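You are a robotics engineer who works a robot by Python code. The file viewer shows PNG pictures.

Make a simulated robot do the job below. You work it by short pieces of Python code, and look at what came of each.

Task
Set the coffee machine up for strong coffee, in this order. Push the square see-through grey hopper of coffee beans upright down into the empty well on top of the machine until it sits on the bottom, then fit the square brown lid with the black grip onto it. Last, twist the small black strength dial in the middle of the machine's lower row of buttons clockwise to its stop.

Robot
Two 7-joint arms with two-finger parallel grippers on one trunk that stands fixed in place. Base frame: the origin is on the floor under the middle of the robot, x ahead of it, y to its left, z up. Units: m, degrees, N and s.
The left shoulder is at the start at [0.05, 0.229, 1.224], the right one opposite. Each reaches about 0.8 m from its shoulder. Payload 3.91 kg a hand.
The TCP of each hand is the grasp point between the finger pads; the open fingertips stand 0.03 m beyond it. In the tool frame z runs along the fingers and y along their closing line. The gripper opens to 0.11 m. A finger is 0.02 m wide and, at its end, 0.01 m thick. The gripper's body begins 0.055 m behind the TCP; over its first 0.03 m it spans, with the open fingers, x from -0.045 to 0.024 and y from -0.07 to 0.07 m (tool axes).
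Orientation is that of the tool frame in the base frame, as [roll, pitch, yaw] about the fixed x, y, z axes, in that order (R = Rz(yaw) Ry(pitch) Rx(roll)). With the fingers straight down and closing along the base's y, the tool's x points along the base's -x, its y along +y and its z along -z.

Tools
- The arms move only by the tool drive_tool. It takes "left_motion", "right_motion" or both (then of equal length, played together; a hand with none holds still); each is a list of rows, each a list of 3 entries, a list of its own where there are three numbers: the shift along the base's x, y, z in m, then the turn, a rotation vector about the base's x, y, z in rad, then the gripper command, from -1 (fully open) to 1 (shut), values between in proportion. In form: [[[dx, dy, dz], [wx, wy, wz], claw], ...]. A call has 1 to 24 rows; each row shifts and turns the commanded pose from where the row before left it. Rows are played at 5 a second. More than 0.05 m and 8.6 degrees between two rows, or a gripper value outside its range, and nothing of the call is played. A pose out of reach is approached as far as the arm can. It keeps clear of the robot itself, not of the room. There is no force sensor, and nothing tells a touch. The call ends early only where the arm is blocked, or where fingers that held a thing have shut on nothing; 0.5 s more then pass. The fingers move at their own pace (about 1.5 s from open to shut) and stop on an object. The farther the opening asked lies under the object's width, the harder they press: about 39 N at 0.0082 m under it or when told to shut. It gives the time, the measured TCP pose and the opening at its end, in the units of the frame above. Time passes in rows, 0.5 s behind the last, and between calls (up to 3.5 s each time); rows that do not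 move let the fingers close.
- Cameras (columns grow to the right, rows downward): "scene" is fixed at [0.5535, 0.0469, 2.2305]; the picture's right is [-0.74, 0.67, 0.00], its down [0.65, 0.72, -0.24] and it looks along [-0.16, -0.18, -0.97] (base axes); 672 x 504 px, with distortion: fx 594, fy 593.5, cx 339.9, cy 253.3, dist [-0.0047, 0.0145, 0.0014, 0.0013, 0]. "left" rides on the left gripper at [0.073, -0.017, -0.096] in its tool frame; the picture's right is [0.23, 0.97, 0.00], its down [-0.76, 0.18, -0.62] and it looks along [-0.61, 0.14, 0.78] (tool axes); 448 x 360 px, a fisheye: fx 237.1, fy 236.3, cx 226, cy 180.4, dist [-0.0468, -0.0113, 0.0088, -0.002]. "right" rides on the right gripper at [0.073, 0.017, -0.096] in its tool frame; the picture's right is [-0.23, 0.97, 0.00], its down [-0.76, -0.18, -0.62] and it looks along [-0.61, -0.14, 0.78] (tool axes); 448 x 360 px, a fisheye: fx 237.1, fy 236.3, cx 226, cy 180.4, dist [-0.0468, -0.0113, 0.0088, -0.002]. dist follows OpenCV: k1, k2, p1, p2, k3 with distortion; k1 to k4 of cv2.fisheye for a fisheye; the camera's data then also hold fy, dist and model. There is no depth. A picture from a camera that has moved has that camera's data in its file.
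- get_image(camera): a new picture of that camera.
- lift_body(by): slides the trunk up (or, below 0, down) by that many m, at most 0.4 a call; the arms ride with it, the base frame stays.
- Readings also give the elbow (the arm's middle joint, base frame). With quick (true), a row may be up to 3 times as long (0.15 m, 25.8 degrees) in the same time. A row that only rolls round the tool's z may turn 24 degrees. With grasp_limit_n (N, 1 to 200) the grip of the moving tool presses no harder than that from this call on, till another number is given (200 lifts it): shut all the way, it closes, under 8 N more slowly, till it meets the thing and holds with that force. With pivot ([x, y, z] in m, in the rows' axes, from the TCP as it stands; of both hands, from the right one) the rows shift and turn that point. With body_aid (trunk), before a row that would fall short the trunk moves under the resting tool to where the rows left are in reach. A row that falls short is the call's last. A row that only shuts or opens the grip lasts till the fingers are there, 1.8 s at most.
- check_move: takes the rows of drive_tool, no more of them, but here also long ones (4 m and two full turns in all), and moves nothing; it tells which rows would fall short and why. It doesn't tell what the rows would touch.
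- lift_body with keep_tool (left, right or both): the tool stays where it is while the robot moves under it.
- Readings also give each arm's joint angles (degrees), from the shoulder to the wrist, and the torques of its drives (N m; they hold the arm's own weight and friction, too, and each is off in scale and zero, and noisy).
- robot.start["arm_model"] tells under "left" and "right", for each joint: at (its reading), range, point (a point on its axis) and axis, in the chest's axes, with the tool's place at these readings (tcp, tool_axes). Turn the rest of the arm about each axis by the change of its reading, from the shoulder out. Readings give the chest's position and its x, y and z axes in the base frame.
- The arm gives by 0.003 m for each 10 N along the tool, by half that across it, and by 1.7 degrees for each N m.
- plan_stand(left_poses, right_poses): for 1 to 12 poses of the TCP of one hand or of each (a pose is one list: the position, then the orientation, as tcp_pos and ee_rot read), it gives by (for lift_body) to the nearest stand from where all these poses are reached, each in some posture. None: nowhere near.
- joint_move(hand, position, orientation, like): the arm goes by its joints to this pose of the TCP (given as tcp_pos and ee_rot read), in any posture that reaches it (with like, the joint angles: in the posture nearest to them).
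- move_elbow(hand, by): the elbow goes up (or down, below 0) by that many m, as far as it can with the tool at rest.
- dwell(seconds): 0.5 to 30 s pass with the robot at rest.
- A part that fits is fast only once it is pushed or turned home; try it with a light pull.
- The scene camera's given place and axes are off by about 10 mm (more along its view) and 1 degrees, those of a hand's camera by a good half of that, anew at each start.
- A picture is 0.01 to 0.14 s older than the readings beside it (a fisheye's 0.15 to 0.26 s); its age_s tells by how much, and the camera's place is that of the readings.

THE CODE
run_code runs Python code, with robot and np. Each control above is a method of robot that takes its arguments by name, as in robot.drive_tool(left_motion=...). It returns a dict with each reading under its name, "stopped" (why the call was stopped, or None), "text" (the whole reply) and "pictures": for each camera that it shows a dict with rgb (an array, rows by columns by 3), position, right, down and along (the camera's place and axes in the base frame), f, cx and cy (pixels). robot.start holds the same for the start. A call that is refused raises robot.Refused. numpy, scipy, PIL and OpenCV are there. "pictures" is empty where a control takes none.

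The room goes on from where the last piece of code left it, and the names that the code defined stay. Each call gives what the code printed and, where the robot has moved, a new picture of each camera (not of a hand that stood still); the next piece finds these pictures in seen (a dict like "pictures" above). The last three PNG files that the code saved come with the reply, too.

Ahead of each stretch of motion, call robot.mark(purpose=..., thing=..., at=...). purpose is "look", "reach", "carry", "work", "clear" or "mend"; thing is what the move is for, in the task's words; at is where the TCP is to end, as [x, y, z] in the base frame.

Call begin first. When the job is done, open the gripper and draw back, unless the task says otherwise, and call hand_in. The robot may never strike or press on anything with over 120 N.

Request:
begin()

```text
The code runs in /workdir/runs/start0.
clock: 0.0
left_tcp_pos: [0.3512, 0.0172, 1.4354]
left_ee_rot: [180.0, 0.0, 180.0]
left_grip_width: 0.1104
left_joint angles: [147.2, 6.9, -97.6, 61.3, -37.5, 115.2, -117.2]
left_joint torques: [10.96, 3.22, 3.42, -3.69, 0.08, 0.08, 0.04]
left_elbow: [0.2203, 0.244, 1.4818]
right_tcp_pos: [0.3081, -0.2778, 1.4349]
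right_ee_rot: [-180.0, 0.0, 179.9]
right_grip_width: 0.1099
right_joint angles: [-1.9, 144.2, 39.0, 84.0, -31.7, 115.2, -150.4]
right_joint torques: [4.95, 4.69, 3.31, -3.68, 0.05, 0.0, 0.01]
right_elbow: [0.0748, -0.399, 1.4826]
trunk travel left (down, up): [-0.444, 0.059]
chest position: [-0.0009, 0.0016, 1.2257]
chest axes: [[1.0, -0.0002, 0.0], [0.0002, 1.0, 0.0], [0.0, 0.0, 1.0]]
at 0 s; pictures: scene, right, left
```

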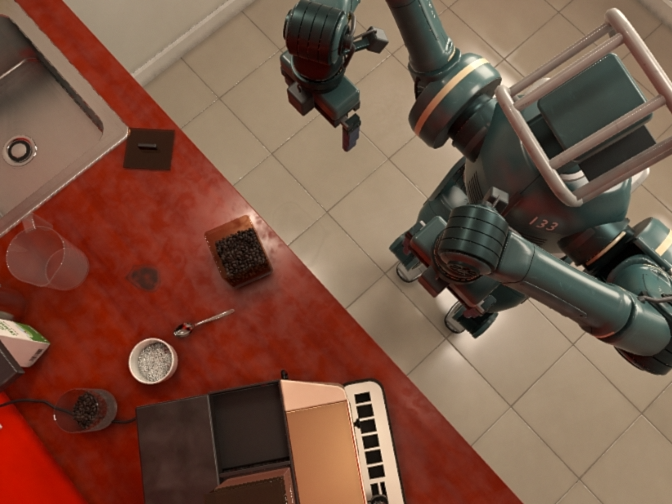

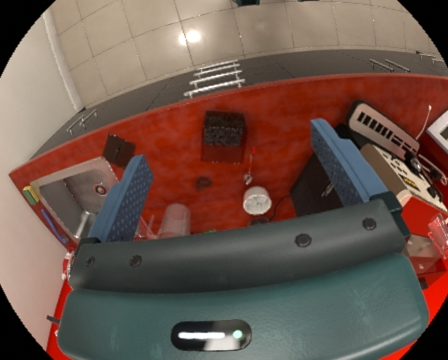

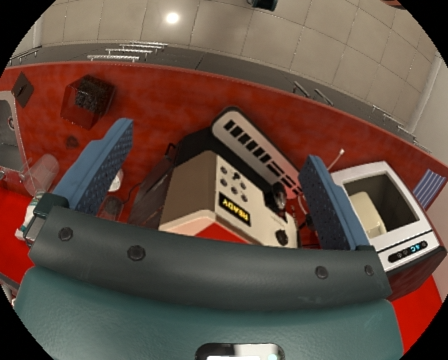

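```python
import numpy as np, cv2
from PIL import Image
s=robot.start
print(s.keys())
for k,v in s['pictures'].items():
    print(k,{a:(b if a!='rgb' else b.shape) for a,b in v.items()})
print(s['arm_model'])
def show(p,name,box=None,z=3,gamma=1.0):
    im=p['rgb'] if isinstance(p,dict) else p
    if box: im=im[box[1]:box[3],box[0]:box[2]]
    im=(255*(im/255.)**gamma).astype(np.uint8)
    im=cv2.resize(im,None,fx=z,fy=z,interpolation=cv2.INTER_CUBIC)
    Image.fromarray(im).save(name)
show(s['pictures']['scene'],'a.png',z=2,gamma=.7)
show(s['pictures']['left'],'b.png',z=3,gamma=.7)
show(s['pictures']['right'],'c.png',z=3,gamma=.7)
```

```text
dict_keys(['stopped', 'text', 'clock', 'left_tcp_pos', 'left_ee_rot', 'left_grip_width', 'left_joint angles', 'left_joint torques', 'left_elbow', 'right_tcp_pos', 'right_ee_rot', 'right_grip_width', 'right_joint angles', 'right_joint torques', 'right_elbow', 'trunk travel left (down, up)', 'chest position', 'chest axes', 'pictures', 'arm_model'])
scene {'position': array([0.5535, 0.0469, 2.2305]), 'right': array([-0.7445,  0.6676,  0.    ]), 'down': array([ 0.6485,  0.7232, -0.2377]), 'along': array([-0.1587, -0.177 , -0.9713]), 'f': 594.0, 'cx': 339.9, 'cy': 253.3, 'fy': 593.5, 'dist': array([-0.0047,  0.0145,  0.0014,  0.0013,  0.    ]), 'model': 'radial', 'age_s': 0.038, 'rgb': (504, 672, 3)}
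right {'position': array([ 0.2366, -0.2633,  1.5304]), 'right': array([ 2.268e-01,  9.740e-01, -8.000e-04]), 'down': array([ 0.7616, -0.1769,  0.6234]), 'along': array([ 0.607 , -0.1421, -0.782 ]), 'f': 237.1, 'cx': 226.0, 'cy': 180.4, 'fy': 236.3, 'dist': array([-0.0468, -0.0113,  0.0088, -0.002 ]), 'model': 'fisheye', 'age_s': 0.209, 'rgb': (360, 448, 3)}
left {'position': array([ 2.7960e-01, -1.5000e-03,  1.5303e+00]), 'right': array([-2.285e-01,  9.735e-01, -2.000e-04]), 'down': array([0.7612, 0.1788, 0.6234]), 'along': array([ 0.6069,  0.1423, -0.7818]), 'f': 237.1, 'cx': 226.0, 'cy': 180.4, 'fy': 236.3, 'dist': array([-0.0468, -0.0113,  0.0088, -0.002 ]), 'model': 'fisheye', 'age_s': 0.187, 'rgb': (360, 448, 3)}
{'left': {'at': [147.16, 6.9, -97.6, 61.27, -37.52, 115.16, -117.16], 'range': [[-66.0, 170.0], [-23.0, 147.0], [-147.0, 147.0], [2.0, 144.0], [-164.0, 164.0], [-115.0, 115.0], [-172.0, 172.0]], 'point': [[0.05, 0.1646, 0.0], [0.05, 0.229, 0.0], [0.1001, 0.2402, 0.0776], [0.2204, 0.2465, 0.2591], [0.2678, 0.1808, 0.3144], [0.352, 0.0166, 0.4013], [0.352, 0.0165, 0.3463]], 'axis': [[0.0, -1.0, 0.0], [-0.8402, 0.0, 0.5422], [-0.5383, -0.1201, -0.8341], [0.8242, 0.1313, -0.5508], [-0.4128, 0.8052, -0.4258], [0.8898, 0.4564, 0.0003], [-0.0006, 0.0005, 1.0]], 'slides': [False, False, False, False, False, False, False], 'tcp': [0.3521, 0.0165, 0.2113], 'tool_axes': [[-1.0, 0.0001, -0.0006], [0.0001, 1.0, -0.0005], [0.0006, -0.0005, -1.0]]}, 'right': {'at': [-1.93, 144.19, 39.03, 83.96, -31.7, 115.16, -150.42], 'range': [[-66.0, 170.0], [-23.0, 147.0], [-147.0, 147.0], [2.0, 144.0], [-164.0, 164.0], [-115.0, 115.0], [-172.0, 172.0]], 'point': [[0.05, -0.1646, 0.0], [0.05, -0.229, 0.0], [0.0525, -0.2834, 0.0754], [0.0742, -0.4002, 0.2581], [0.1487, -0.3701, 0.3143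], [0.3093, -0.279, 0.4012], [0.3093, -0.279, 0.3462]], 'axis': [[0.0, -1.0, 0.0], [-0.9994, 0.0, 0.0336], [0.0273, -0.5852, 0.8105], [-0.6141, 0.6299, 0.4755], [0.7873, 0.4462, 0.4256], [-0.4931, 0.87, 0.0], [0.0004, 0.0002, -1.0]], 'slides': [False, False, False, False, False, False, False], 'tcp': [0.3094, -0.279, 0.2112], 'tool_axes': [[-1.0, 0.0007, -0.0004], [0.0007, 1.0, 0.0002], [0.0004, 0.0002, -1.0]]}}
at 0 s; pictures: a.png, b.png, c.png
```

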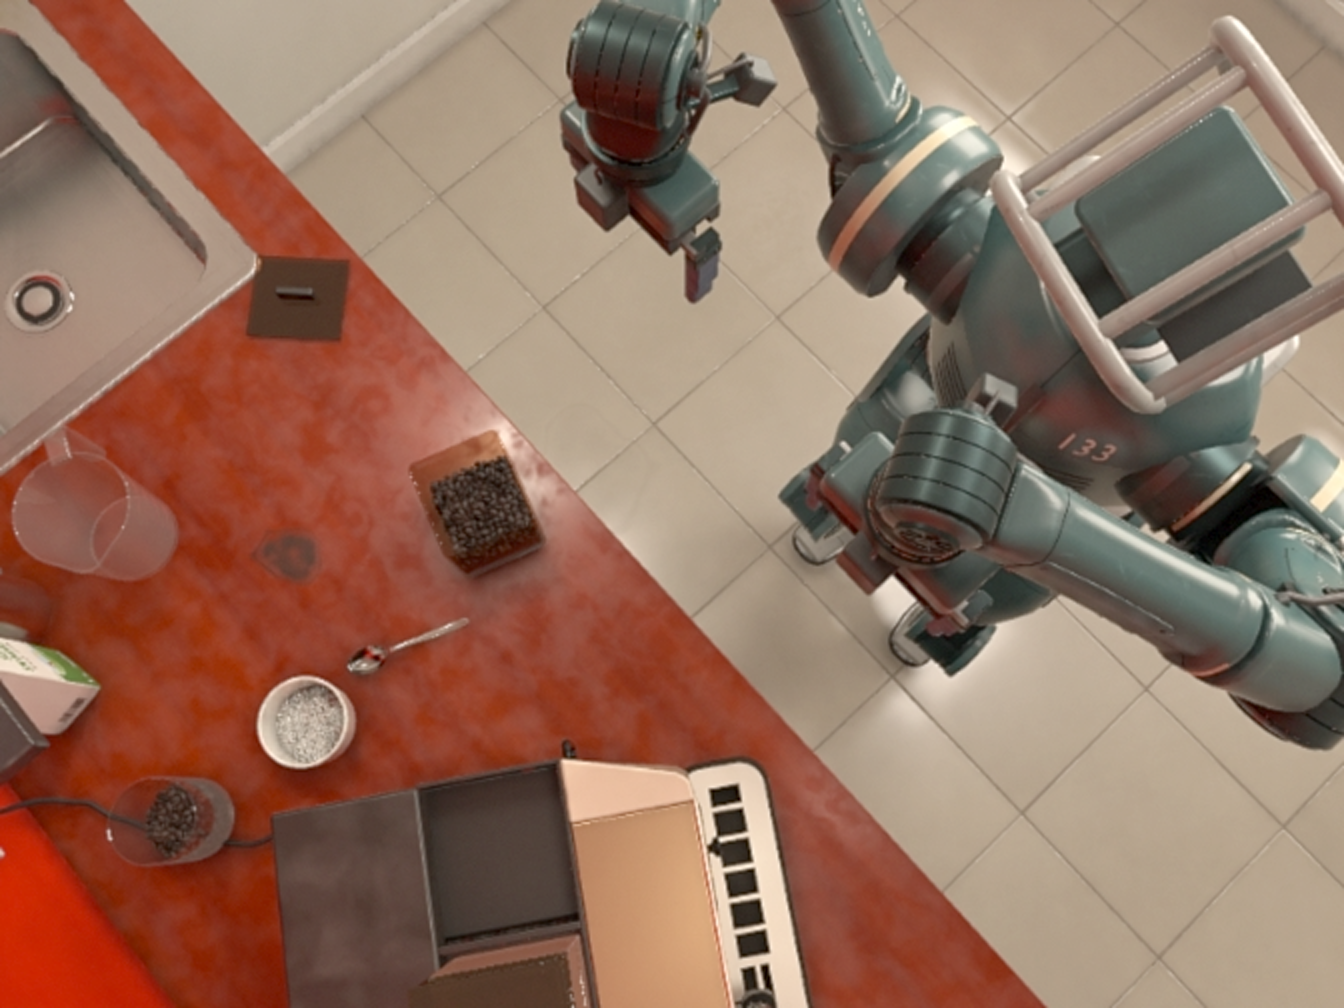

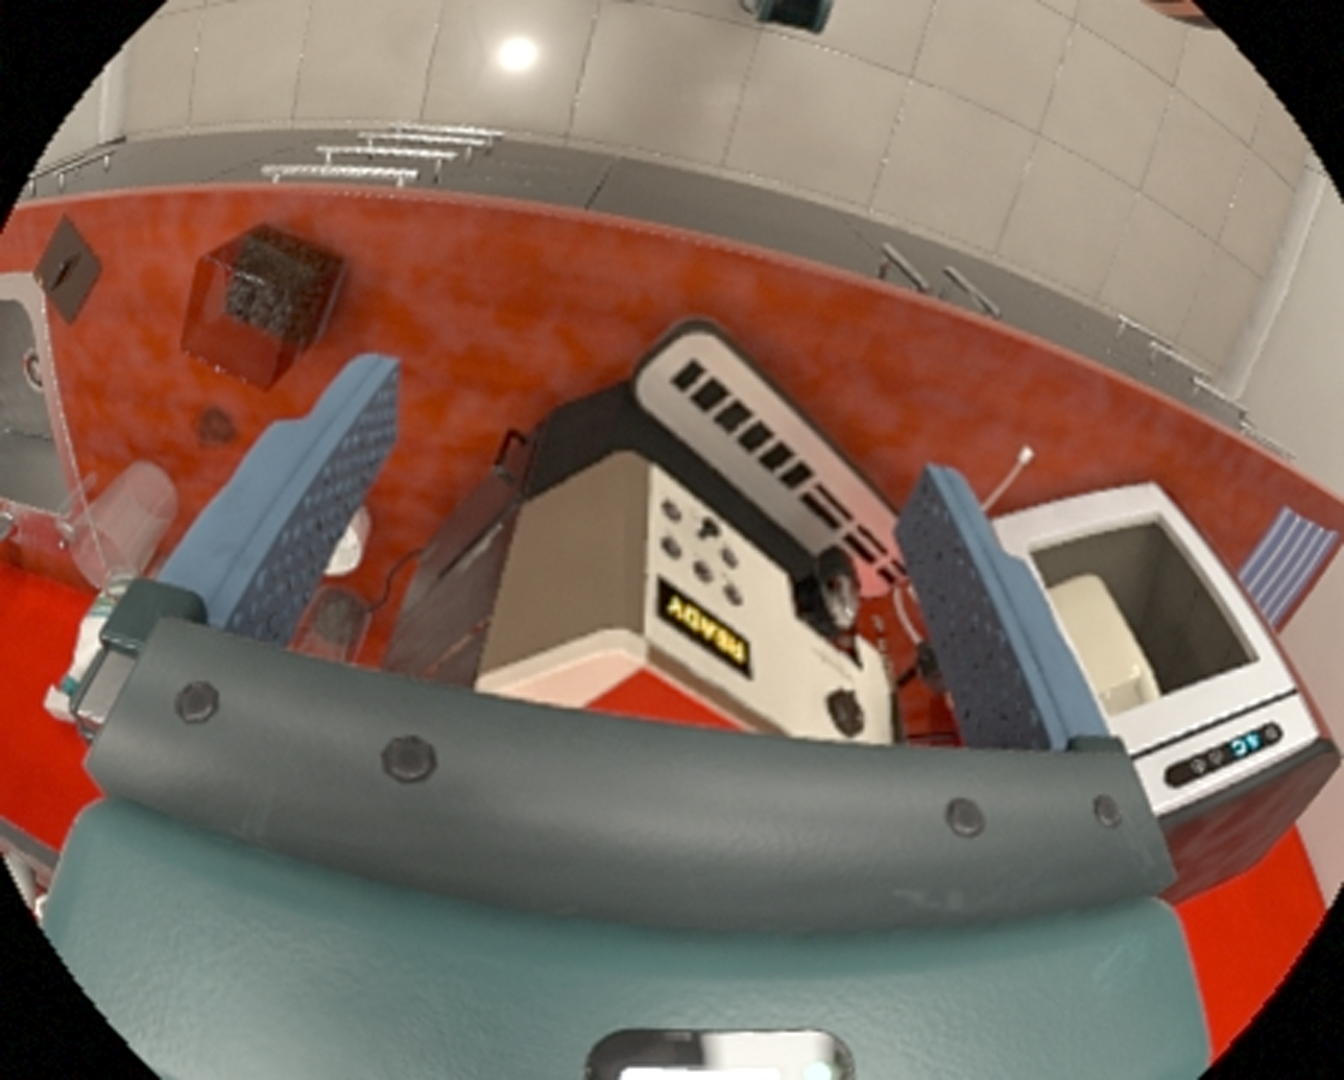

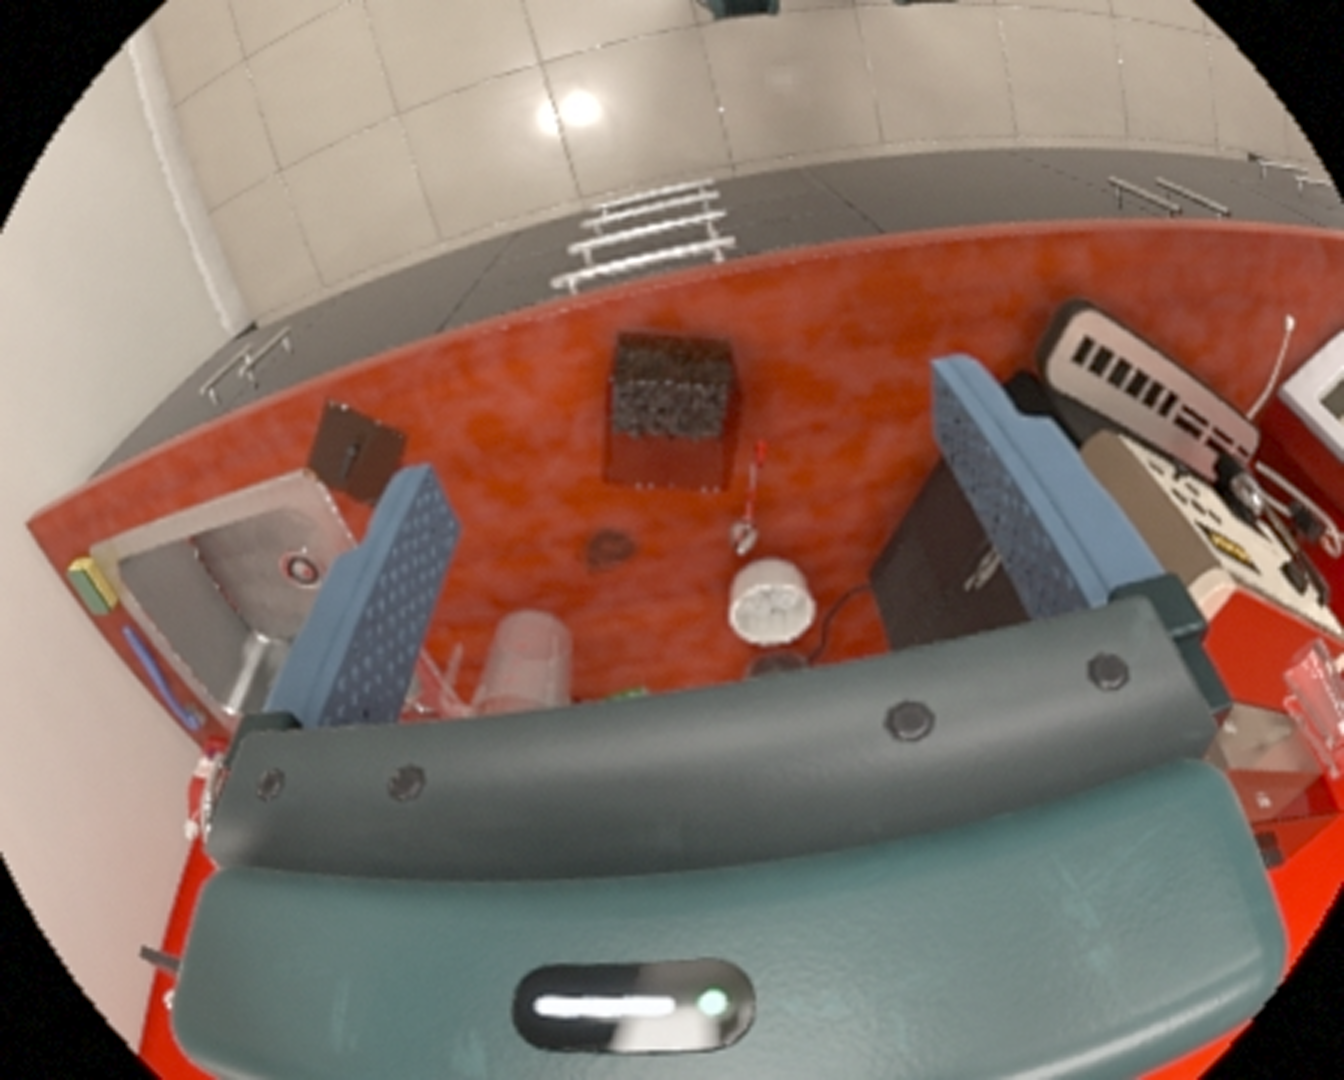

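```python
from scipy.spatial.transform import Rotation as Rot
from scipy.optimize import least_squares
np.set_printoptions(precision=4,suppress=True,linewidth=160)
def K(p): return np.array([[p['f'],0,p['cx']],[0,p['fy'],p['cy']],[0,0,1.]])
def Rc(p): return np.array([p['right'],p['down'],p['along']])
def ray(p,uv):
    uv=np.array(uv,float).reshape(-1,1,2)
    if p['model']=='fisheye': n=cv2.fisheye.undistortPoints(uv,K(p),np.array(p['dist'],float))
    else: n=cv2.undistortPoints(uv,K(p),np.array(p['dist'],float))
    n=n.reshape(-1,2); d=np.c_[n,np.ones(len(n))]@Rc(p)
    d/=np.linalg.norm(d,axis=1)[:,None]
    return d.squeeze()
def proj(p,X):
    X=np.array(X,float).reshape(-1,3); c=(X-p['position'])@Rc(p).T
    if p['model']=='fisheye':
        r=np.hypot(c[:,0],c[:,1]); th=np.arctan2(r,c[:,2]); k=p['dist']
        td=th*(1+k[0]*th**2+k[1]*th**4+k[2]*th**6+k[3]*th**8)
        uv=np.c_[p['f']*td*c[:,0]/np.maximum(r,1e-9)+p['cx'],p['fy']*td*c[:,1]/np.maximum(r,1e-9)+p['cy']]
    else:
        uv=cv2.projectPoints(c,np.zeros(3),np.zeros(3),K(p),np.array(p['dist'],float))[0].reshape(-1,2)
    return uv.squeeze()
def onz(p,uv,z):
    d=ray(p,uv).reshape(-1,3); t=(z-p['position'][2])/d[:,2]
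    return (p['position']+d*t[:,None]).squeeze()
def tri(*obs):
    A=np.zeros((3,3));b=np.zeros(3)
    for p,uv in obs:
        d=ray(p,uv);M=np.eye(3)-np.outer(d,d);A+=M;b+=M@p['position']
    X=np.linalg.solve(A,b)
    return X,[np.round(proj(p,X)-uv,1) for p,uv in obs]
def avg(cam,n=6):
    L=[robot.get_image(camera=cam)['pictures'][cam] for _ in range(n)]
    p=dict(L[-1]); p['rgb']=np.mean([l['rgb'].astype(float) for l in L],axis=0)
    return p
def crop(p,box,z=6,gamma=.7,step=10,pts=None,lines=None,gain=1.0):
    im=p['rgb'][box[1]:box[3],box[0]:box[2]].astype(np.float32)
    im=cv2.resize(im,None,fx=z,fy=z,interpolation=cv2.INTER_CUBIC)
    im=np.ascontiguousarray((255*np.clip(gain*im/255.,0,1)**gamma).astype(np.uint8))
    f=lambda u,v:(int(round((u-box[0]+.5)*z-.5)),int(round((v-box[1]+.5)*z-.5)))
    for u in range((box[0]//step+1)*step,box[2],step):
        x=f(u,0)[0]; cv2.line(im,(x,0),(x,7),(255,255,0),1); cv2.putText(im,str(u),(x-12,20),0,.4,(255,255,0),1)
    for v in range((box[1]//step+1)*step,box[3],step):
        y=f(0,v)[1]; cv2.line(im,(0,y),(7,y),(255,255,0),1); cv2.putText(im,str(v),(9,y+4),0,.4,(255,255,0),1)
    if pts is not None:
        for u,v in np.array(pts).reshape(-1,2): cv2.circle(im,f(u,v),3,(0,255,0),1)
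    if lines is not None:
        for L in lines:
            L=np.array(L)
            for a,b in zip(L[:-1],L[1:]):
                q=proj(p,np.linspace(a,b,12))
                for c,d in zip(q[:-1],q[1:]): cv2.line(im,f(*c),f(*d),(0,255,0),1,cv2.LINE_AA)
    return im
def save(im,n): Image.fromarray(im).save(n)
S0=avg('scene');L0=avg('left');R0=avg('right')
save(crop(S0,(190,200,290,300),10),'a.png')
save(crop(R0,(180,90,270,180),10,gamma=.6),'b.png')
save(crop(L0,(40,60,130,150),10,gamma=.6),'c.png')
```

```text
at 0 s; pictures: a.png, b.png, c.png
```

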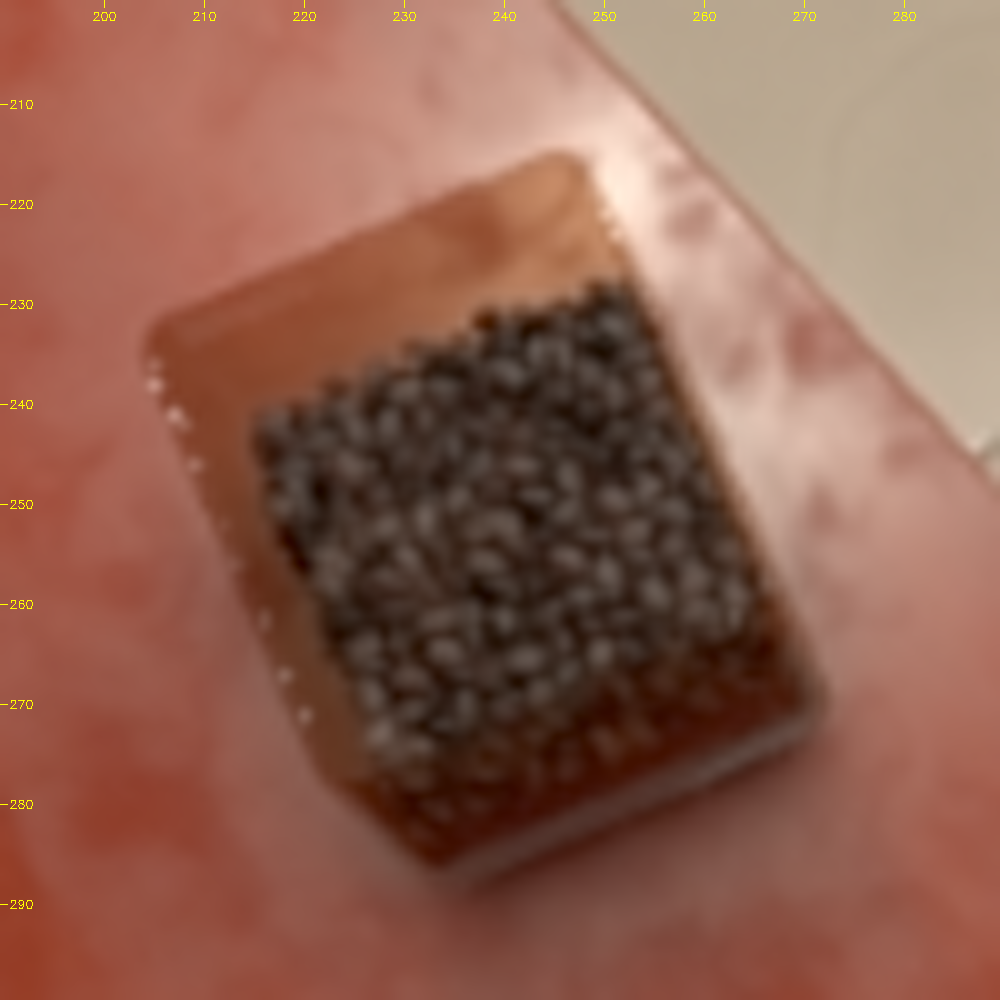

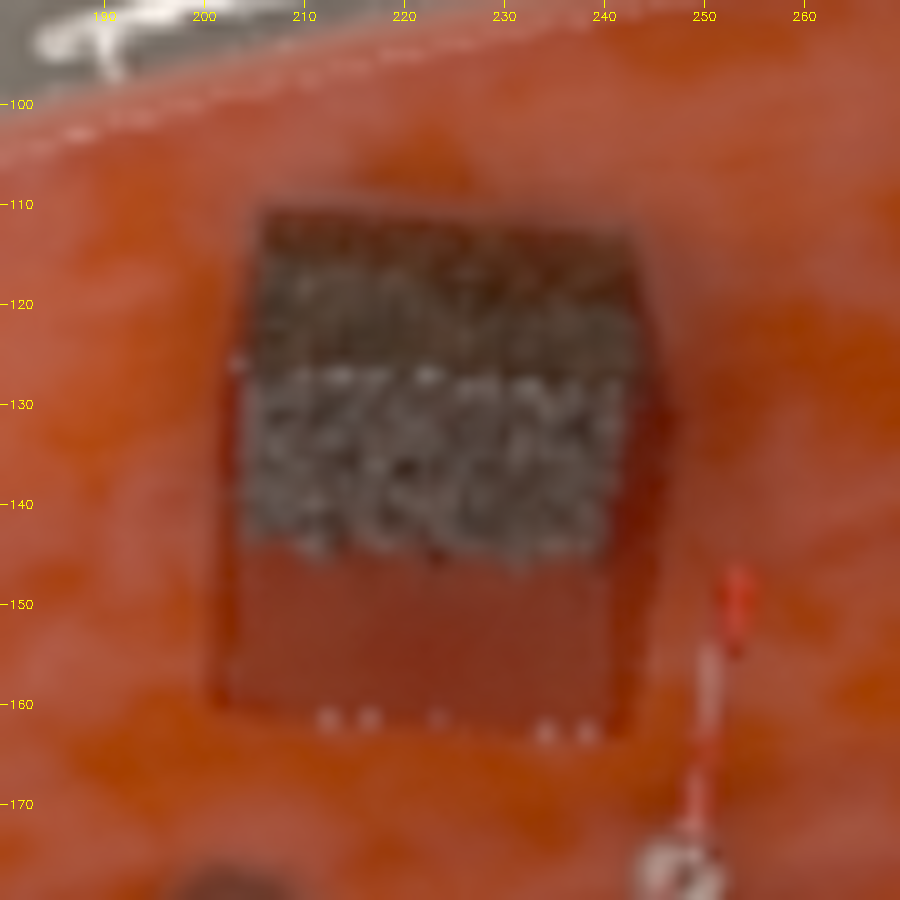

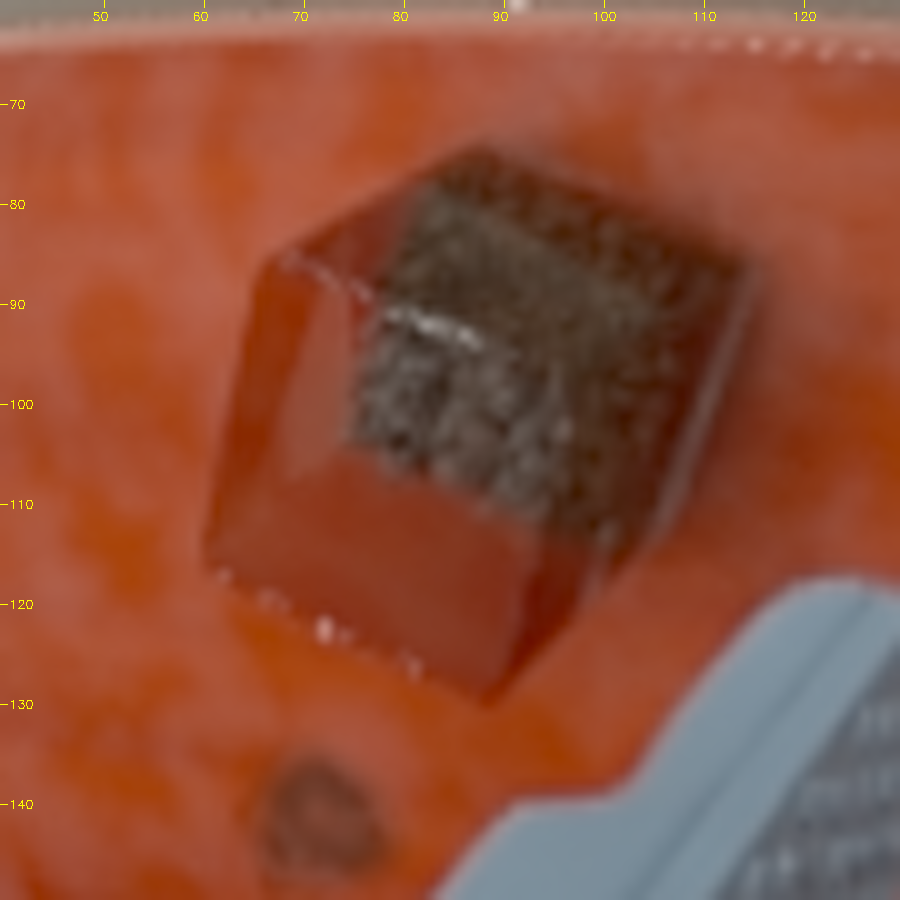

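```python
print('far right top',tri((S0,(203.3,233)),(R0,(200.3,160.5)),(L0,(59.7,116))))
print('far left top',tri((S0,(222,278.5)),(R0,(242.5,164)),(L0,(88.5,130.5))))
print('near right top',tri((S0,(247.3,213.8)),(R0,(202,125.7)),(L0,(66.3,85))))
print('near left bottom',tri((S0,(273,271.5)),(R0,(244,112)),(L0,(116,85.5))))
print('far left bottom',tri((S0,(234,289)),(L0,(106,113.5))))
print('near right bottom',tri((R0,(205,110)),(L0,(87.5,73.5))))
print('stain',tri((S0,(145,278)),(R0,(203,183)),(L0,(72,141.5))))
save(np.hstack([crop(S0,(115,115,185,185),7),crop(R0,(85,115,155,185),7),crop(L0,(0,55,70,125),7)]),'a.png')
save(crop(S0,(120,360,420,504),5,gamma=.55),'b.png')
save(crop(L0,(150,130,310,260),8),'c.png')
```

```text
far right top (array([ 0.5424, -0.3967,  1.0404]), [array([-1.6, -1.3]), array([1.6, 0.3]), array([ 0.2, -1.1])])
far left top (array([ 0.5749, -0.2959,  1.0423]), [array([-2. , -1.5]), array([1.6, 0.2]), array([ 0.5, -1.1])])
near right top (array([ 0.4491, -0.365 ,  1.0441]), [array([-1.7, -0.4]), array([1.7, 0.4]), array([-0.1, -1.6])])
near left bottom (array([ 0.4833, -0.2654,  0.9288]), [array([-2.8, -1.2]), array([ 2. , -0.2]), array([ 0.4, -1.3])])
far left bottom (array([ 0.5693, -0.2837,  0.9514]), [array([-0.4, -1.3]), array([0.8, 0.4])])
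near right bottom (array([ 0.459 , -0.3754,  0.9141]), [array([0. , 0.3]), array([ 0.1, -0.3])])
stain (array([ 0.7043, -0.4475,  0.9207]), [array([-1.5, -1.7]), array([1.1, 0. ]), array([ 0.4, -0.4])])
at 0 s; pictures: a.png, b.png, c.png
```

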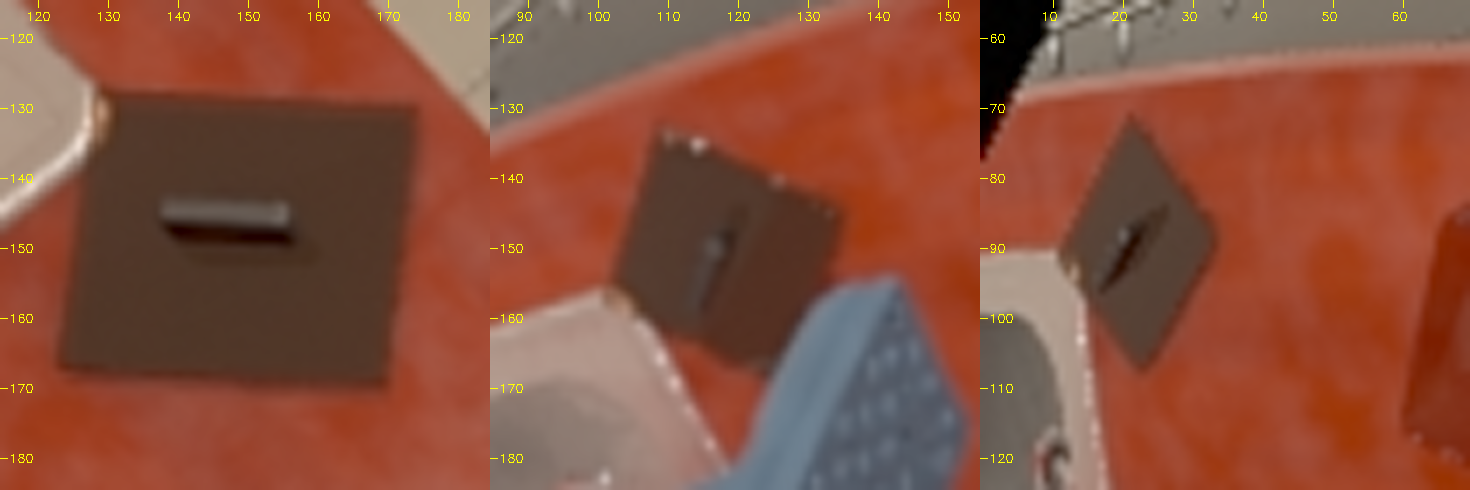

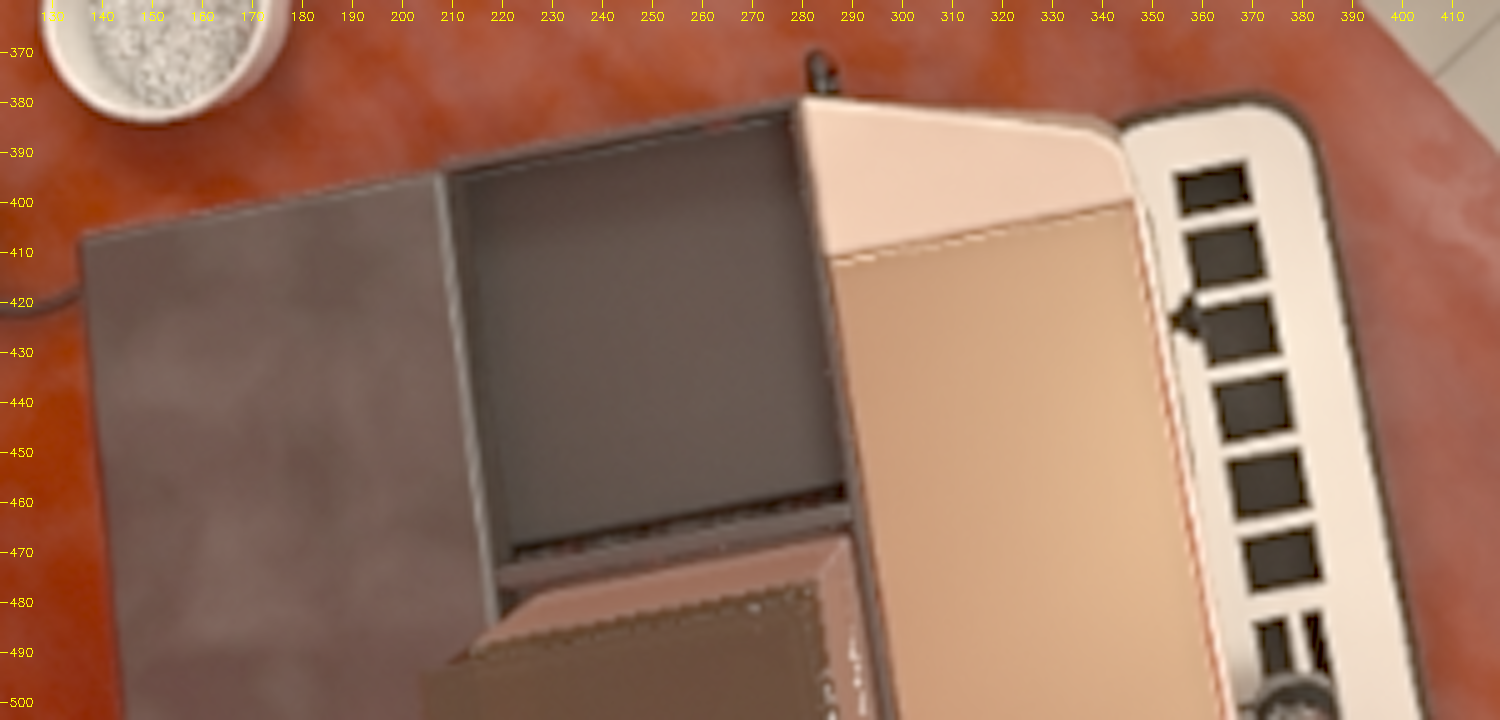

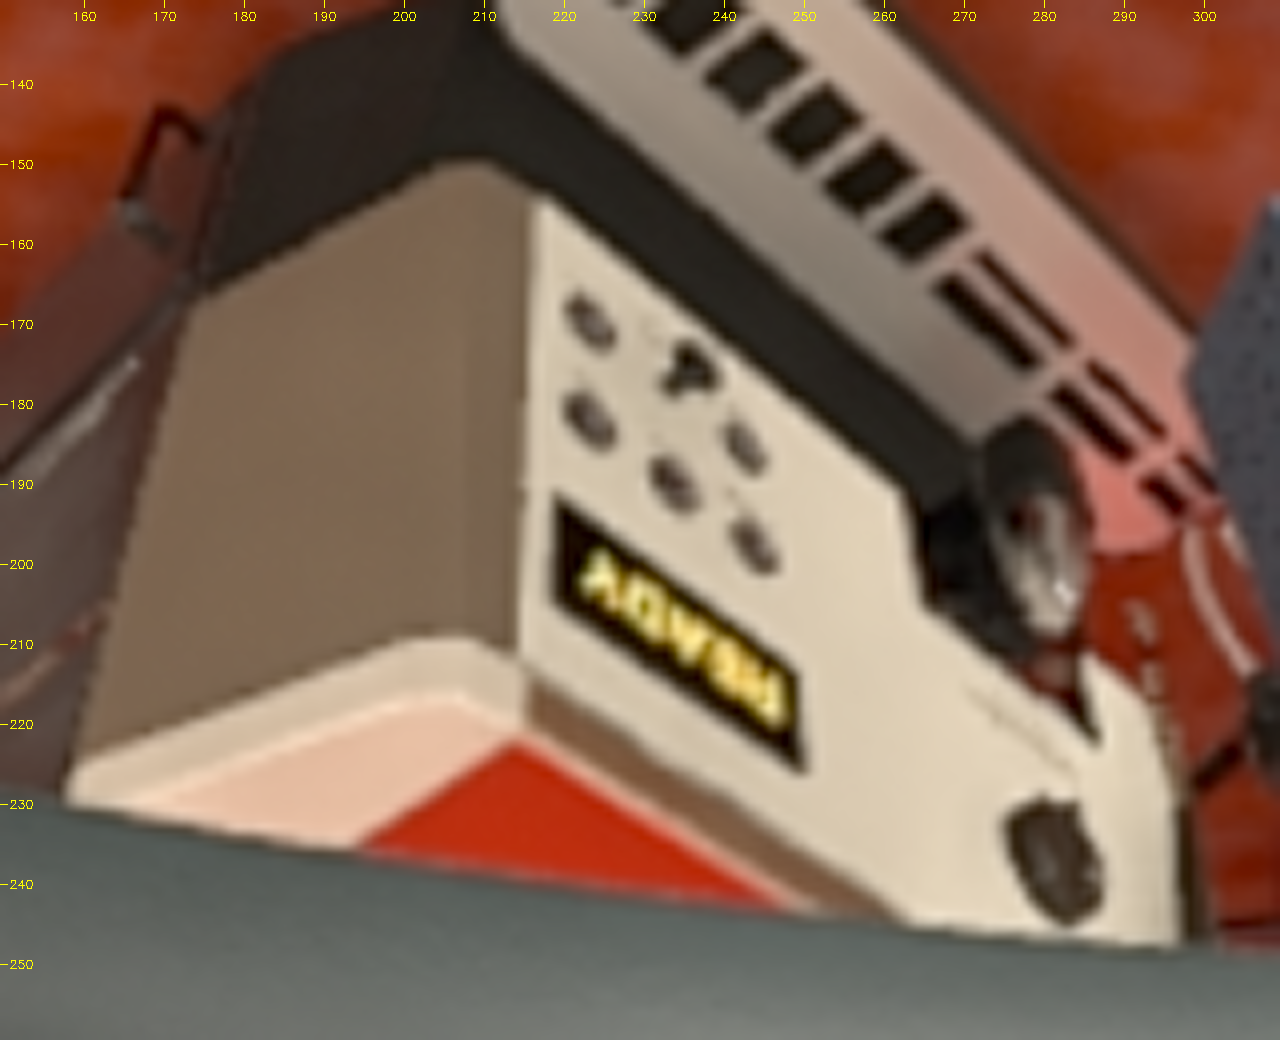

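```python
print('lid a',tri((S0,(174.3,129.3)),(R0,(108.5,132.3)),(L0,(21.3,70.8))))
print('lid b',tri((S0,(170,170)),(R0,(135.5,144.5)),(L0,(33.7,89))))
print('lid c',tri((S0,(122.6,168)),(L0,(22.8,108.3))))
print('lid d',tri((S0,(128,127)),(R0,(100.5,157)),(L0,(10.5,91))))
print('plate corner',tri((S0,(346,399.5)),(L0,(214,222))))
print('dial',tri((S0,(357,423.5)),(L0,(235.5,175.5))))
save(crop(R0,(330,90,448,290),6),'a.png')
save(crop(L0,(190,95,320,210),8),'b.png')
save(crop(S0,(330,370,420,504),8),'c.png')
```

```text
lid a (array([ 0.4336, -0.6763,  0.9369]), [array([-0.6,  0.3]), array([0.5, 0.1]), array([-0.3, -0.7])])
lid b (array([ 0.5031, -0.6051,  0.9358]), [array([-0.8, -0.9]), array([1.1, 0.8]), array([ 0.1, -1.1])])
lid c (array([ 0.5815, -0.6779,  0.9407]), [array([ 0. , -0.4]), array([0.1, 0.1])])
lid d (array([ 0.5098, -0.7565,  0.935 ]), [array([-0.2, -0.4]), array([0.4, 0.8]), array([ 0.2, -0.8])])
plate corner (array([0.5483, 0.0485, 1.2907]), [array([-2.9, -2.4]), array([3.7, 0.2])])
dial (array([0.5611, 0.0917, 1.1439]), [array([-3.3, -2.3]), array([3.4, 0.1])])
at 0 s; pictures: a.png, b.png, c.png
```

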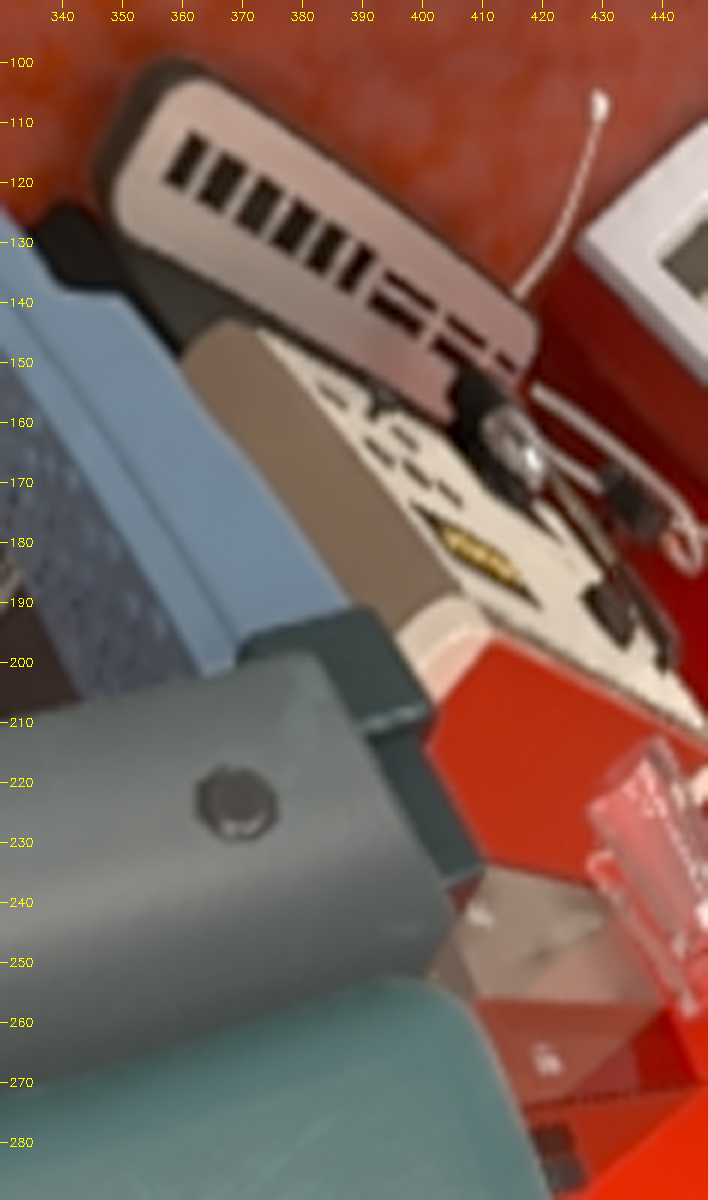

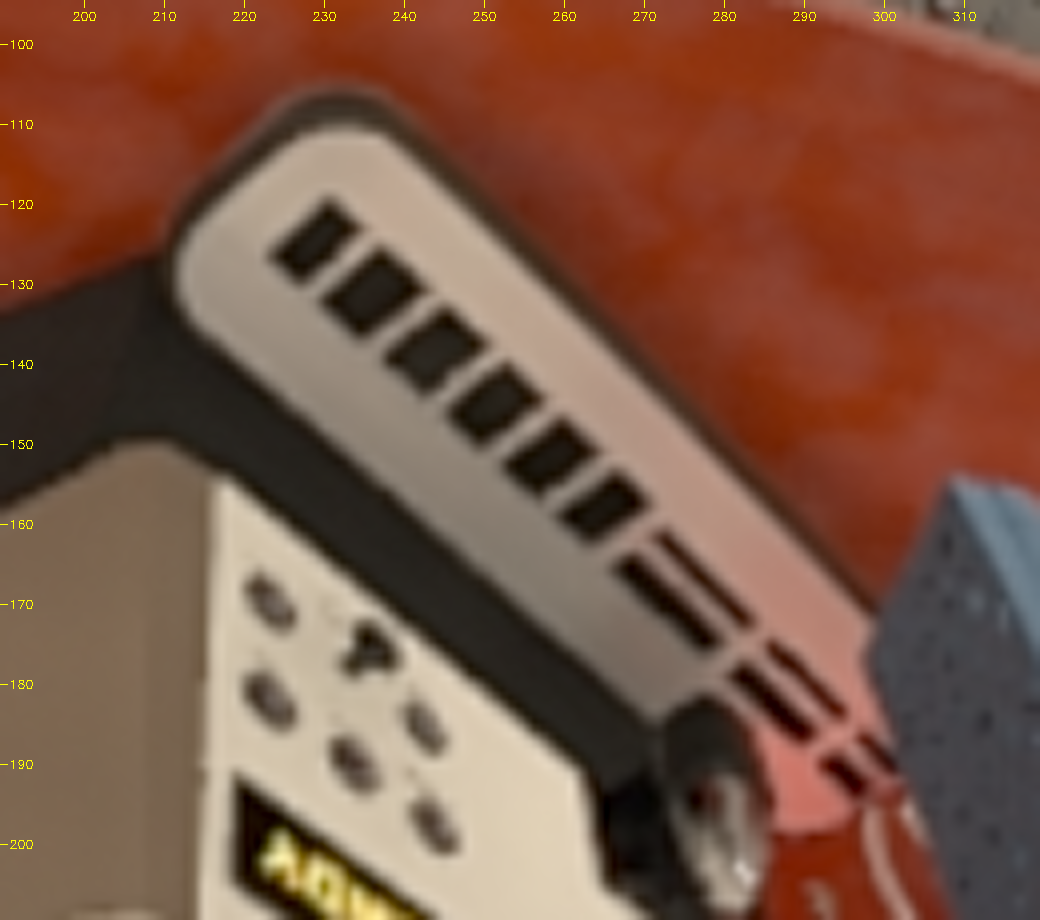

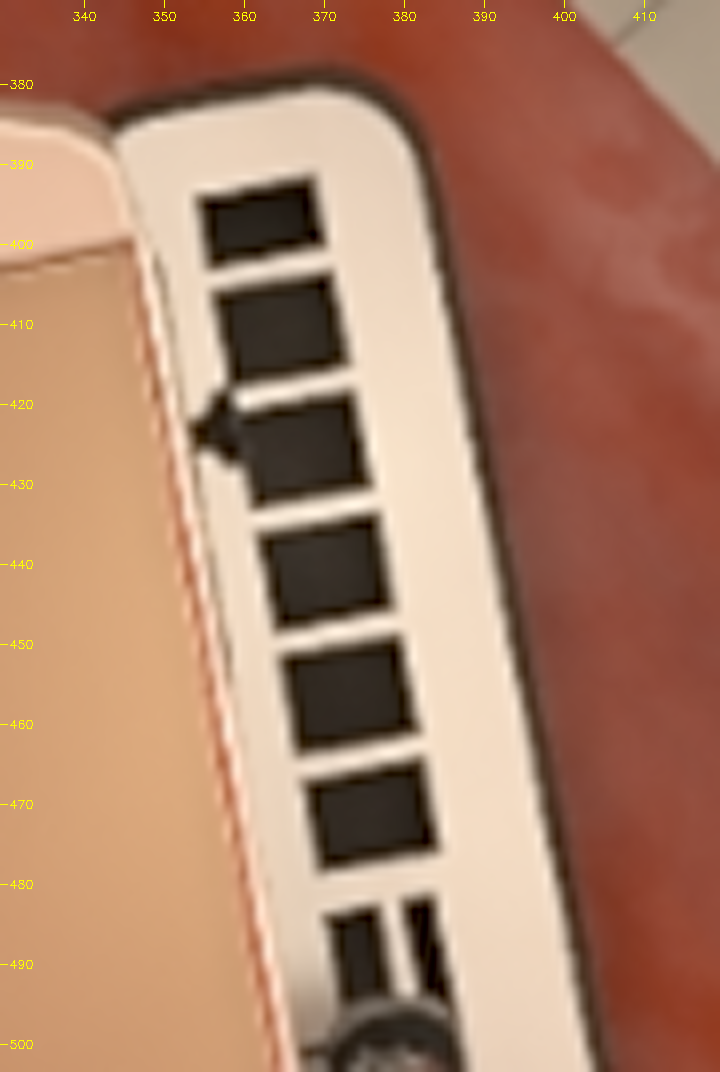

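```python
views={'S0':('scene',S0),'L0':('left',L0),'R0':('right',R0)}
obs={
'h_fr':{'S0':(203.3,233),'R0':(200.3,160.5),'L0':(59.7,116)},
'h_fl':{'S0':(222,278.5),'R0':(242.5,164),'L0':(88.5,130.5)},
'h_nr':{'S0':(247.3,213.8),'R0':(202,125.7),'L0':(66.3,85)},
'h_nlb':{'S0':(273,271.5),'R0':(244,112),'L0':(116,85.5)},
'stain':{'S0':(145,278),'R0':(203,183),'L0':(72,141.5)},
'lid_a':{'S0':(174.3,129.3),'R0':(108.5,132.3),'L0':(21.3,70.8)},
'lid_b':{'S0':(170,170),'R0':(135.5,144.5),'L0':(33.7,89)},
'lid_c':{'S0':(122.6,168),'L0':(22.8,108.3)},
'lid_d':{'S0':(128,127),'R0':(100.5,157),'L0':(10.5,91)},
'plate':{'S0':(346,399.5),'L0':(214,222),'R0':(412.3,196)},
'slot1a':{'S0':(368.7,391.3),'L0':(230.3,119),'R0':(361.5,111.3)},
'slot1b':{'S0':(353.8,394),'L0':(222.7,126),'R0':(356.8,119)},
'slot6a':{'S0':(384.3,476),'L0':(271,157.5),'R0':(392,132.3)},
'slot6b':{'S0':(369.2,478.7),'L0':(263.7,163.5),'R0':(388.7,139.7)},
'disp_a':{'L0':(218.7,190.7),'R0':(397.7,173)},
'disp_c':{'L0':(250.3,226.5),'R0':(420.5,191.3)},
'panel_c':{'L0':(216,153.7),'R0':(372,144)},
'dial':{'S0':(357,423.5),'L0':(235.5,175.5),'R0':(392.5,157)},
}
cal={c:np.zeros(6) for c in('scene','left','right')}
def fix(p,e):
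    q=dict(p);R=Rc(p);R2=Rot.from_rotvec(e[3:]).as_matrix()@R
    q['position']=p['position']+e[:3]@R;q['right'],q['down'],q['along']=R2
    return q
sig={'scene':np.r_[.007,.007,.012,np.radians([.7,.7,.7])],'left':np.r_[.0035,.0035,.005,np.radians([.4,.4,.4])],'right':np.r_[.0035,.0035,.005,np.radians([.4,.4,.4])]}
extra=[]
def V(n): return fix(views[n][1],cal[views[n][0]])
def BA(verbose=True):
    global P
    names=[n for n in obs if len(obs[n])>1]; cams=list(cal)
    X0=np.array([tri(*[(V(v),uv) for v,uv in obs[n].items()])[0] for n in names])
    def f(x):
        c={k:x[6*i:6*i+6] for i,k in enumerate(cams)};X=dict(zip(names,x[18:].reshape(-1,3)))
        vs={v:fix(p,c[k]) for v,(k,p) in views.items()}
        r=[c[k]/sig[k] for k in cams]
        for n in names:
            for v,uv in obs[n].items(): r.append((proj(vs[v],X[n])-uv)/.5)
        for e in extra: r.append(np.atleast_1d(e(X,vs,c)))
        return np.concatenate(r)
    o=least_squares(f,np.r_[np.concatenate([cal[k] for k in cams]),X0.ravel()],loss='soft_l1',f_scale=2,x_scale=.005)
    for i,k in enumerate(cams): cal[k]=o.x[6*i:6*i+6]
    P=dict(zip(names,o.x[18:].reshape(-1,3)))
    sd=np.sqrt(np.diag(np.linalg.inv(o.jac.T@o.jac)))
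    if verbose:
        for i,k in enumerate(cams): print(k,cal[k][:3],np.degrees(cal[k][3:]),'sd',sd[6*i:6*i+3],np.degrees(sd[6*i+3:6*i+6]))
        for j,n in enumerate(names): print(n,P[n],'sd',np.round(sd[18+3*j:21+3*j]*1e3,1),{v:np.round(proj(V(v),P[n])-uv,1).tolist() for v,uv in obs[n].items()})
BA()
for z in (1.26,1.28,1.29):
    W=onz(V('S0'),[(209,395),(279,381.5),(289.5,460),(219,473)],z);print(z,W,np.linalg.norm(W-np.roll(W,1,0),axis=1),W.mean(0))
```

```text
scene [-0.0065  0.0012  0.0088] [ 0.087   0.2521 -0.5603] sd [0.0051 0.0053 0.0103] [0.2947 0.2899 0.3149]
left [ 0.0021 -0.002   0.0016] [0.0481 0.0575 0.0138] sd [0.003  0.0029 0.0038] [0.2976 0.2831 0.2548]
right [-0.0008  0.002  -0.0038] [ 0.0659 -0.2545  0.0848] sd [0.0031 0.0029 0.0038] [0.2865 0.2987 0.2559]
h_fr [ 0.5492 -0.402   1.0313] sd [5.9 5.5 8.9] {'S0': [-0.1, -0.1], 'R0': [0.1, -0.0], 'L0': [0.1, 0.0]}
h_fl [ 0.5819 -0.2995  1.0346] sd [6.1 4.6 8.7] {'S0': [0.2, 0.0], 'R0': [-0.3, -0.0], 'L0': [0.1, 0.2]}
h_nr [ 0.4549 -0.3706  1.0329] sd [5.  5.  8.8] {'S0': [0.0, 0.2], 'R0': [-0.0, 0.3], 'L0': [-0.2, -0.5]}
h_nlb [ 0.4897 -0.269   0.9171] sd [ 5.5  4.6 10.6] {'S0': [-0.2, -0.1], 'R0': [0.2, 0.0], 'L0': [0.1, -0.1]}
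stain [ 0.7121 -0.4528  0.9132] sd [ 8.1  6.7 11.1] {'S0': [0.1, 0.1], 'R0': [-0.3, -0.3], 'L0': [-0.0, 0.5]}
lid_a [ 0.438  -0.6861  0.9259] sd [ 5.7  9.6 11.7] {'S0': [-0.1, 0.2], 'R0': [-0.0, -0.3], 'L0': [-0.4, 0.1]}
lid_b [ 0.5091 -0.6138  0.9241] sd [ 6.2  8.5 11.3] {'S0': [-0.1, -0.3], 'R0': [0.4, 0.3], 'L0': [0.2, -0.3]}
lid_c [ 0.5879 -0.692   0.9252] sd [ 7.1  9.8 11.8] {'S0': [0.0, -0.1], 'L0': [0.2, 0.1]}
lid_d [ 0.5151 -0.7661  0.9253] sd [ 6.5 10.7 11.6] {'S0': [0.0, 0.0], 'R0': [-0.1, 0.1], 'L0': [0.1, -0.1]}
plate [0.5573 0.046  1.2802] sd [5.3 3.9 5.4] {'S0': [-0.0, 0.0], 'L0': [0.0, -0.2], 'R0': [0.1, 0.2]}
slot1a [0.5119 0.0662 0.9766] sd [5.6 4.7 9.8] {'S0': [-0.1, -0.1], 'L0': [0.3, 0.1], 'R0': [-0.1, -0.0]}
slot1b [0.5373 0.051  0.9738] sd [5.8 4.7 9.8] {'S0': [0.6, 0.1], 'L0': [-0.3, 0.1], 'R0': [-0.5, 0.2]}
slot6a [0.6012 0.2066 0.9699] sd [ 6.7  6.3 10.3] {'S0': [-0.4, 0.0], 'L0': [0.1, -0.2], 'R0': [0.6, -0.2]}
slot6b [0.6258 0.1907 0.973 ] sd [ 7.   6.1 10.2] {'S0': [0.3, 0.1], 'L0': [-0.4, 0.2], 'R0': [-0.0, -0.1]}
disp_a [0.557  0.0516 1.2043] sd [5.9 4.2 6.8] {'L0': [-0.0, 0.2], 'R0': [-0.0, -0.2]}
disp_c [0.6011 0.1227 1.2392] sd [6.9 5.1 6.8] {'L0': [0.0, -0.1], 'R0': [0.0, 0.1]}
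panel_c [0.5527 0.0417 1.0872] sd [6.1 4.4 8.4] {'L0': [0.1, -0.2], 'R0': [-0.0, 0.2]}
dial [0.5711 0.0895 1.1292] sd [5.8 4.6 7.4] {'S0': [-0.4, -0.1], 'L0': [0.2, 0.0], 'R0': [0.3, -0.3]}
1.26 [[ 0.7124 -0.1046  1.26  ]
 [ 0.617  -0.0458  1.26  ]
 [ 0.6825  0.0541  1.26  ]
 [ 0.7748 -0.0045  1.26  ]] [0.118  0.112  0.1194 0.1093] [ 0.6967 -0.0252  1.26  ]
1.28 [[ 0.7092 -0.1016  1.28  ]
 [ 0.6158 -0.044   1.28  ]
 [ 0.6799  0.0538  1.28  ]
 [ 0.7703 -0.0035  1.28  ]] [0.1156 0.1097 0.1169 0.107 ] [ 0.6938 -0.0238  1.28  ]
1.29 [[ 0.7076 -0.1     1.29  ]
 [ 0.6152 -0.0431  1.29  ]
 [ 0.6786  0.0537  1.29  ]
 [ 0.768  -0.003   1.29  ]] [0.1143 0.1085 0.1157 0.1059] [ 0.6923 -0.0231  1.29  ]
at 0 s; pictures: none, as the robot has not moved
```

```python
def toolR(head,pitch,roll=0):
    h,p=np.radians([head,pitch])
    z=np.array([np.cos(h)*np.cos(p),np.sin(h)*np.cos(p),-np.sin(p)])
    x=np.array([np.cos(h)*np.sin(p),np.sin(h)*np.sin(p),np.cos(p)])
    return Rot.from_matrix(np.c_[x,np.cross(z,x),z])*Rot.from_euler('z',roll,degrees=True)
def rpy(R): return R.as_euler('xyz',degrees=True)
def hd(a): return np.array([np.cos(np.radians(a)),np.sin(np.radians(a)),0])
UP=np.array([0,0,1.])
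AM=s['arm_model']
def fk(side,q,chest):
    m=AM[side];R=np.eye(3);t=np.zeros(3);pts=[]
    for i in range(7):
        a=np.array(m['axis'][i]);p=np.array(m['point'][i]);pts.append(R@p+t)
        Ri=Rot.from_rotvec(a/np.linalg.norm(a)*np.radians(q[i]-m['at'][i])).as_matrix()
        t=t+R@(p-Ri@p);R=R@Ri
    return R@np.array(m['tcp'])+t+chest,Rot.from_matrix(R@np.array(m['tool_axes']).T),np.array(pts)+chest
def ik(side,pos,R,q0,chest,w=1e-4):
    rg=np.array(AM[side]['range'])
    def f(q):
        p,r,_=fk(side,q,chest);return np.r_[(p-pos)*10,(r*R.inv()).as_rotvec()*2,w*(q-q0)]
    o=least_squares(f,np.clip(q0,rg[:,0]+.1,rg[:,1]-.1),bounds=(rg[:,0],rg[:,1]))
    return o.x,np.linalg.norm(o.fun[:3])/10,np.degrees(np.linalg.norm(o.fun[3:6])/2)
chest=np.array(s['chest position'])
H=np.array([.5184,-.335,0]);Wc=np.array([.694,-.024,0]);Lc=np.array([.513,-.69,0])
poses={'pre':(H-.12*hd(72)+1.03*UP,toolR(72,12)),'grasp':(H-.015*hd(72)+1.0*UP,toolR(72,12)),
'above':(Wc-.015*hd(57)+1.40*UP,toolR(57,12)),'in':(Wc-.015*hd(57)+1.33*UP,toolR(57,12)),
'lid':(Lc-.012*hd(-45)+.95*UP,toolR(-45,25)),'lidabove':(Wc-.012*hd(57)+1.44*UP,toolR(57,25))}
for n,(p,R) in poses.items():
    print(n,robot.plan_stand(right_poses=[[*p,*rpy(R)]])['text'])
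print(robot.plan_stand(right_poses=[[*p,*rpy(R)] for p,R in poses.values()])['text'])
p0=np.array(s['right_tcp_pos']);r0=Rot.from_euler('xyz',s['right_ee_rot'],degrees=True)
rows=[]
for n in ['pre','grasp','above','in']:
    p,R=poses[n];rows.append([(p-p0).tolist(),(R*r0.inv()).as_rotvec().tolist(),-1]);print(np.degrees((R*r0.inv()).magnitude()));p0,r0=p,R
print(robot.check_move(right_motion=rows))
save(crop(S0,(195,370,305,504),8,gamma=.8,gain=2.2),'a.png')
save(crop(S0,(265,0,405,160),7,gamma=.6),'b.png')
```

```text
pre by: -0.1
grasp by: -0.2
above by: 0.0
in by: 0.0
lid by: -0.1
lidabove by: None
by: None
125.56836784582491
0.0
15.000000000000005
0.0
{'stopped': None, 'text': 'right hand would fall short: row 1, 2, 3, 4 (row 1: joint 1 at its end (1 is at the shoulder); short by 0.028 m and 7.0 degrees; another posture of the arm reaches the last pose; with body_aid the robot looks for a place from which the rows are in reach)', 'right hand would fall short': 'row 1, 2, 3, 4 (row 1: joint 1 at its end (1 is at the shoulder); short by 0.028 m and 7.0 degrees; another posture of the arm reaches the last pose; with body_aid the robot looks for a place from which the rows are in reach)', 'pictures': {}}
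at 0 s; pictures: scene, a.png, b.png
```

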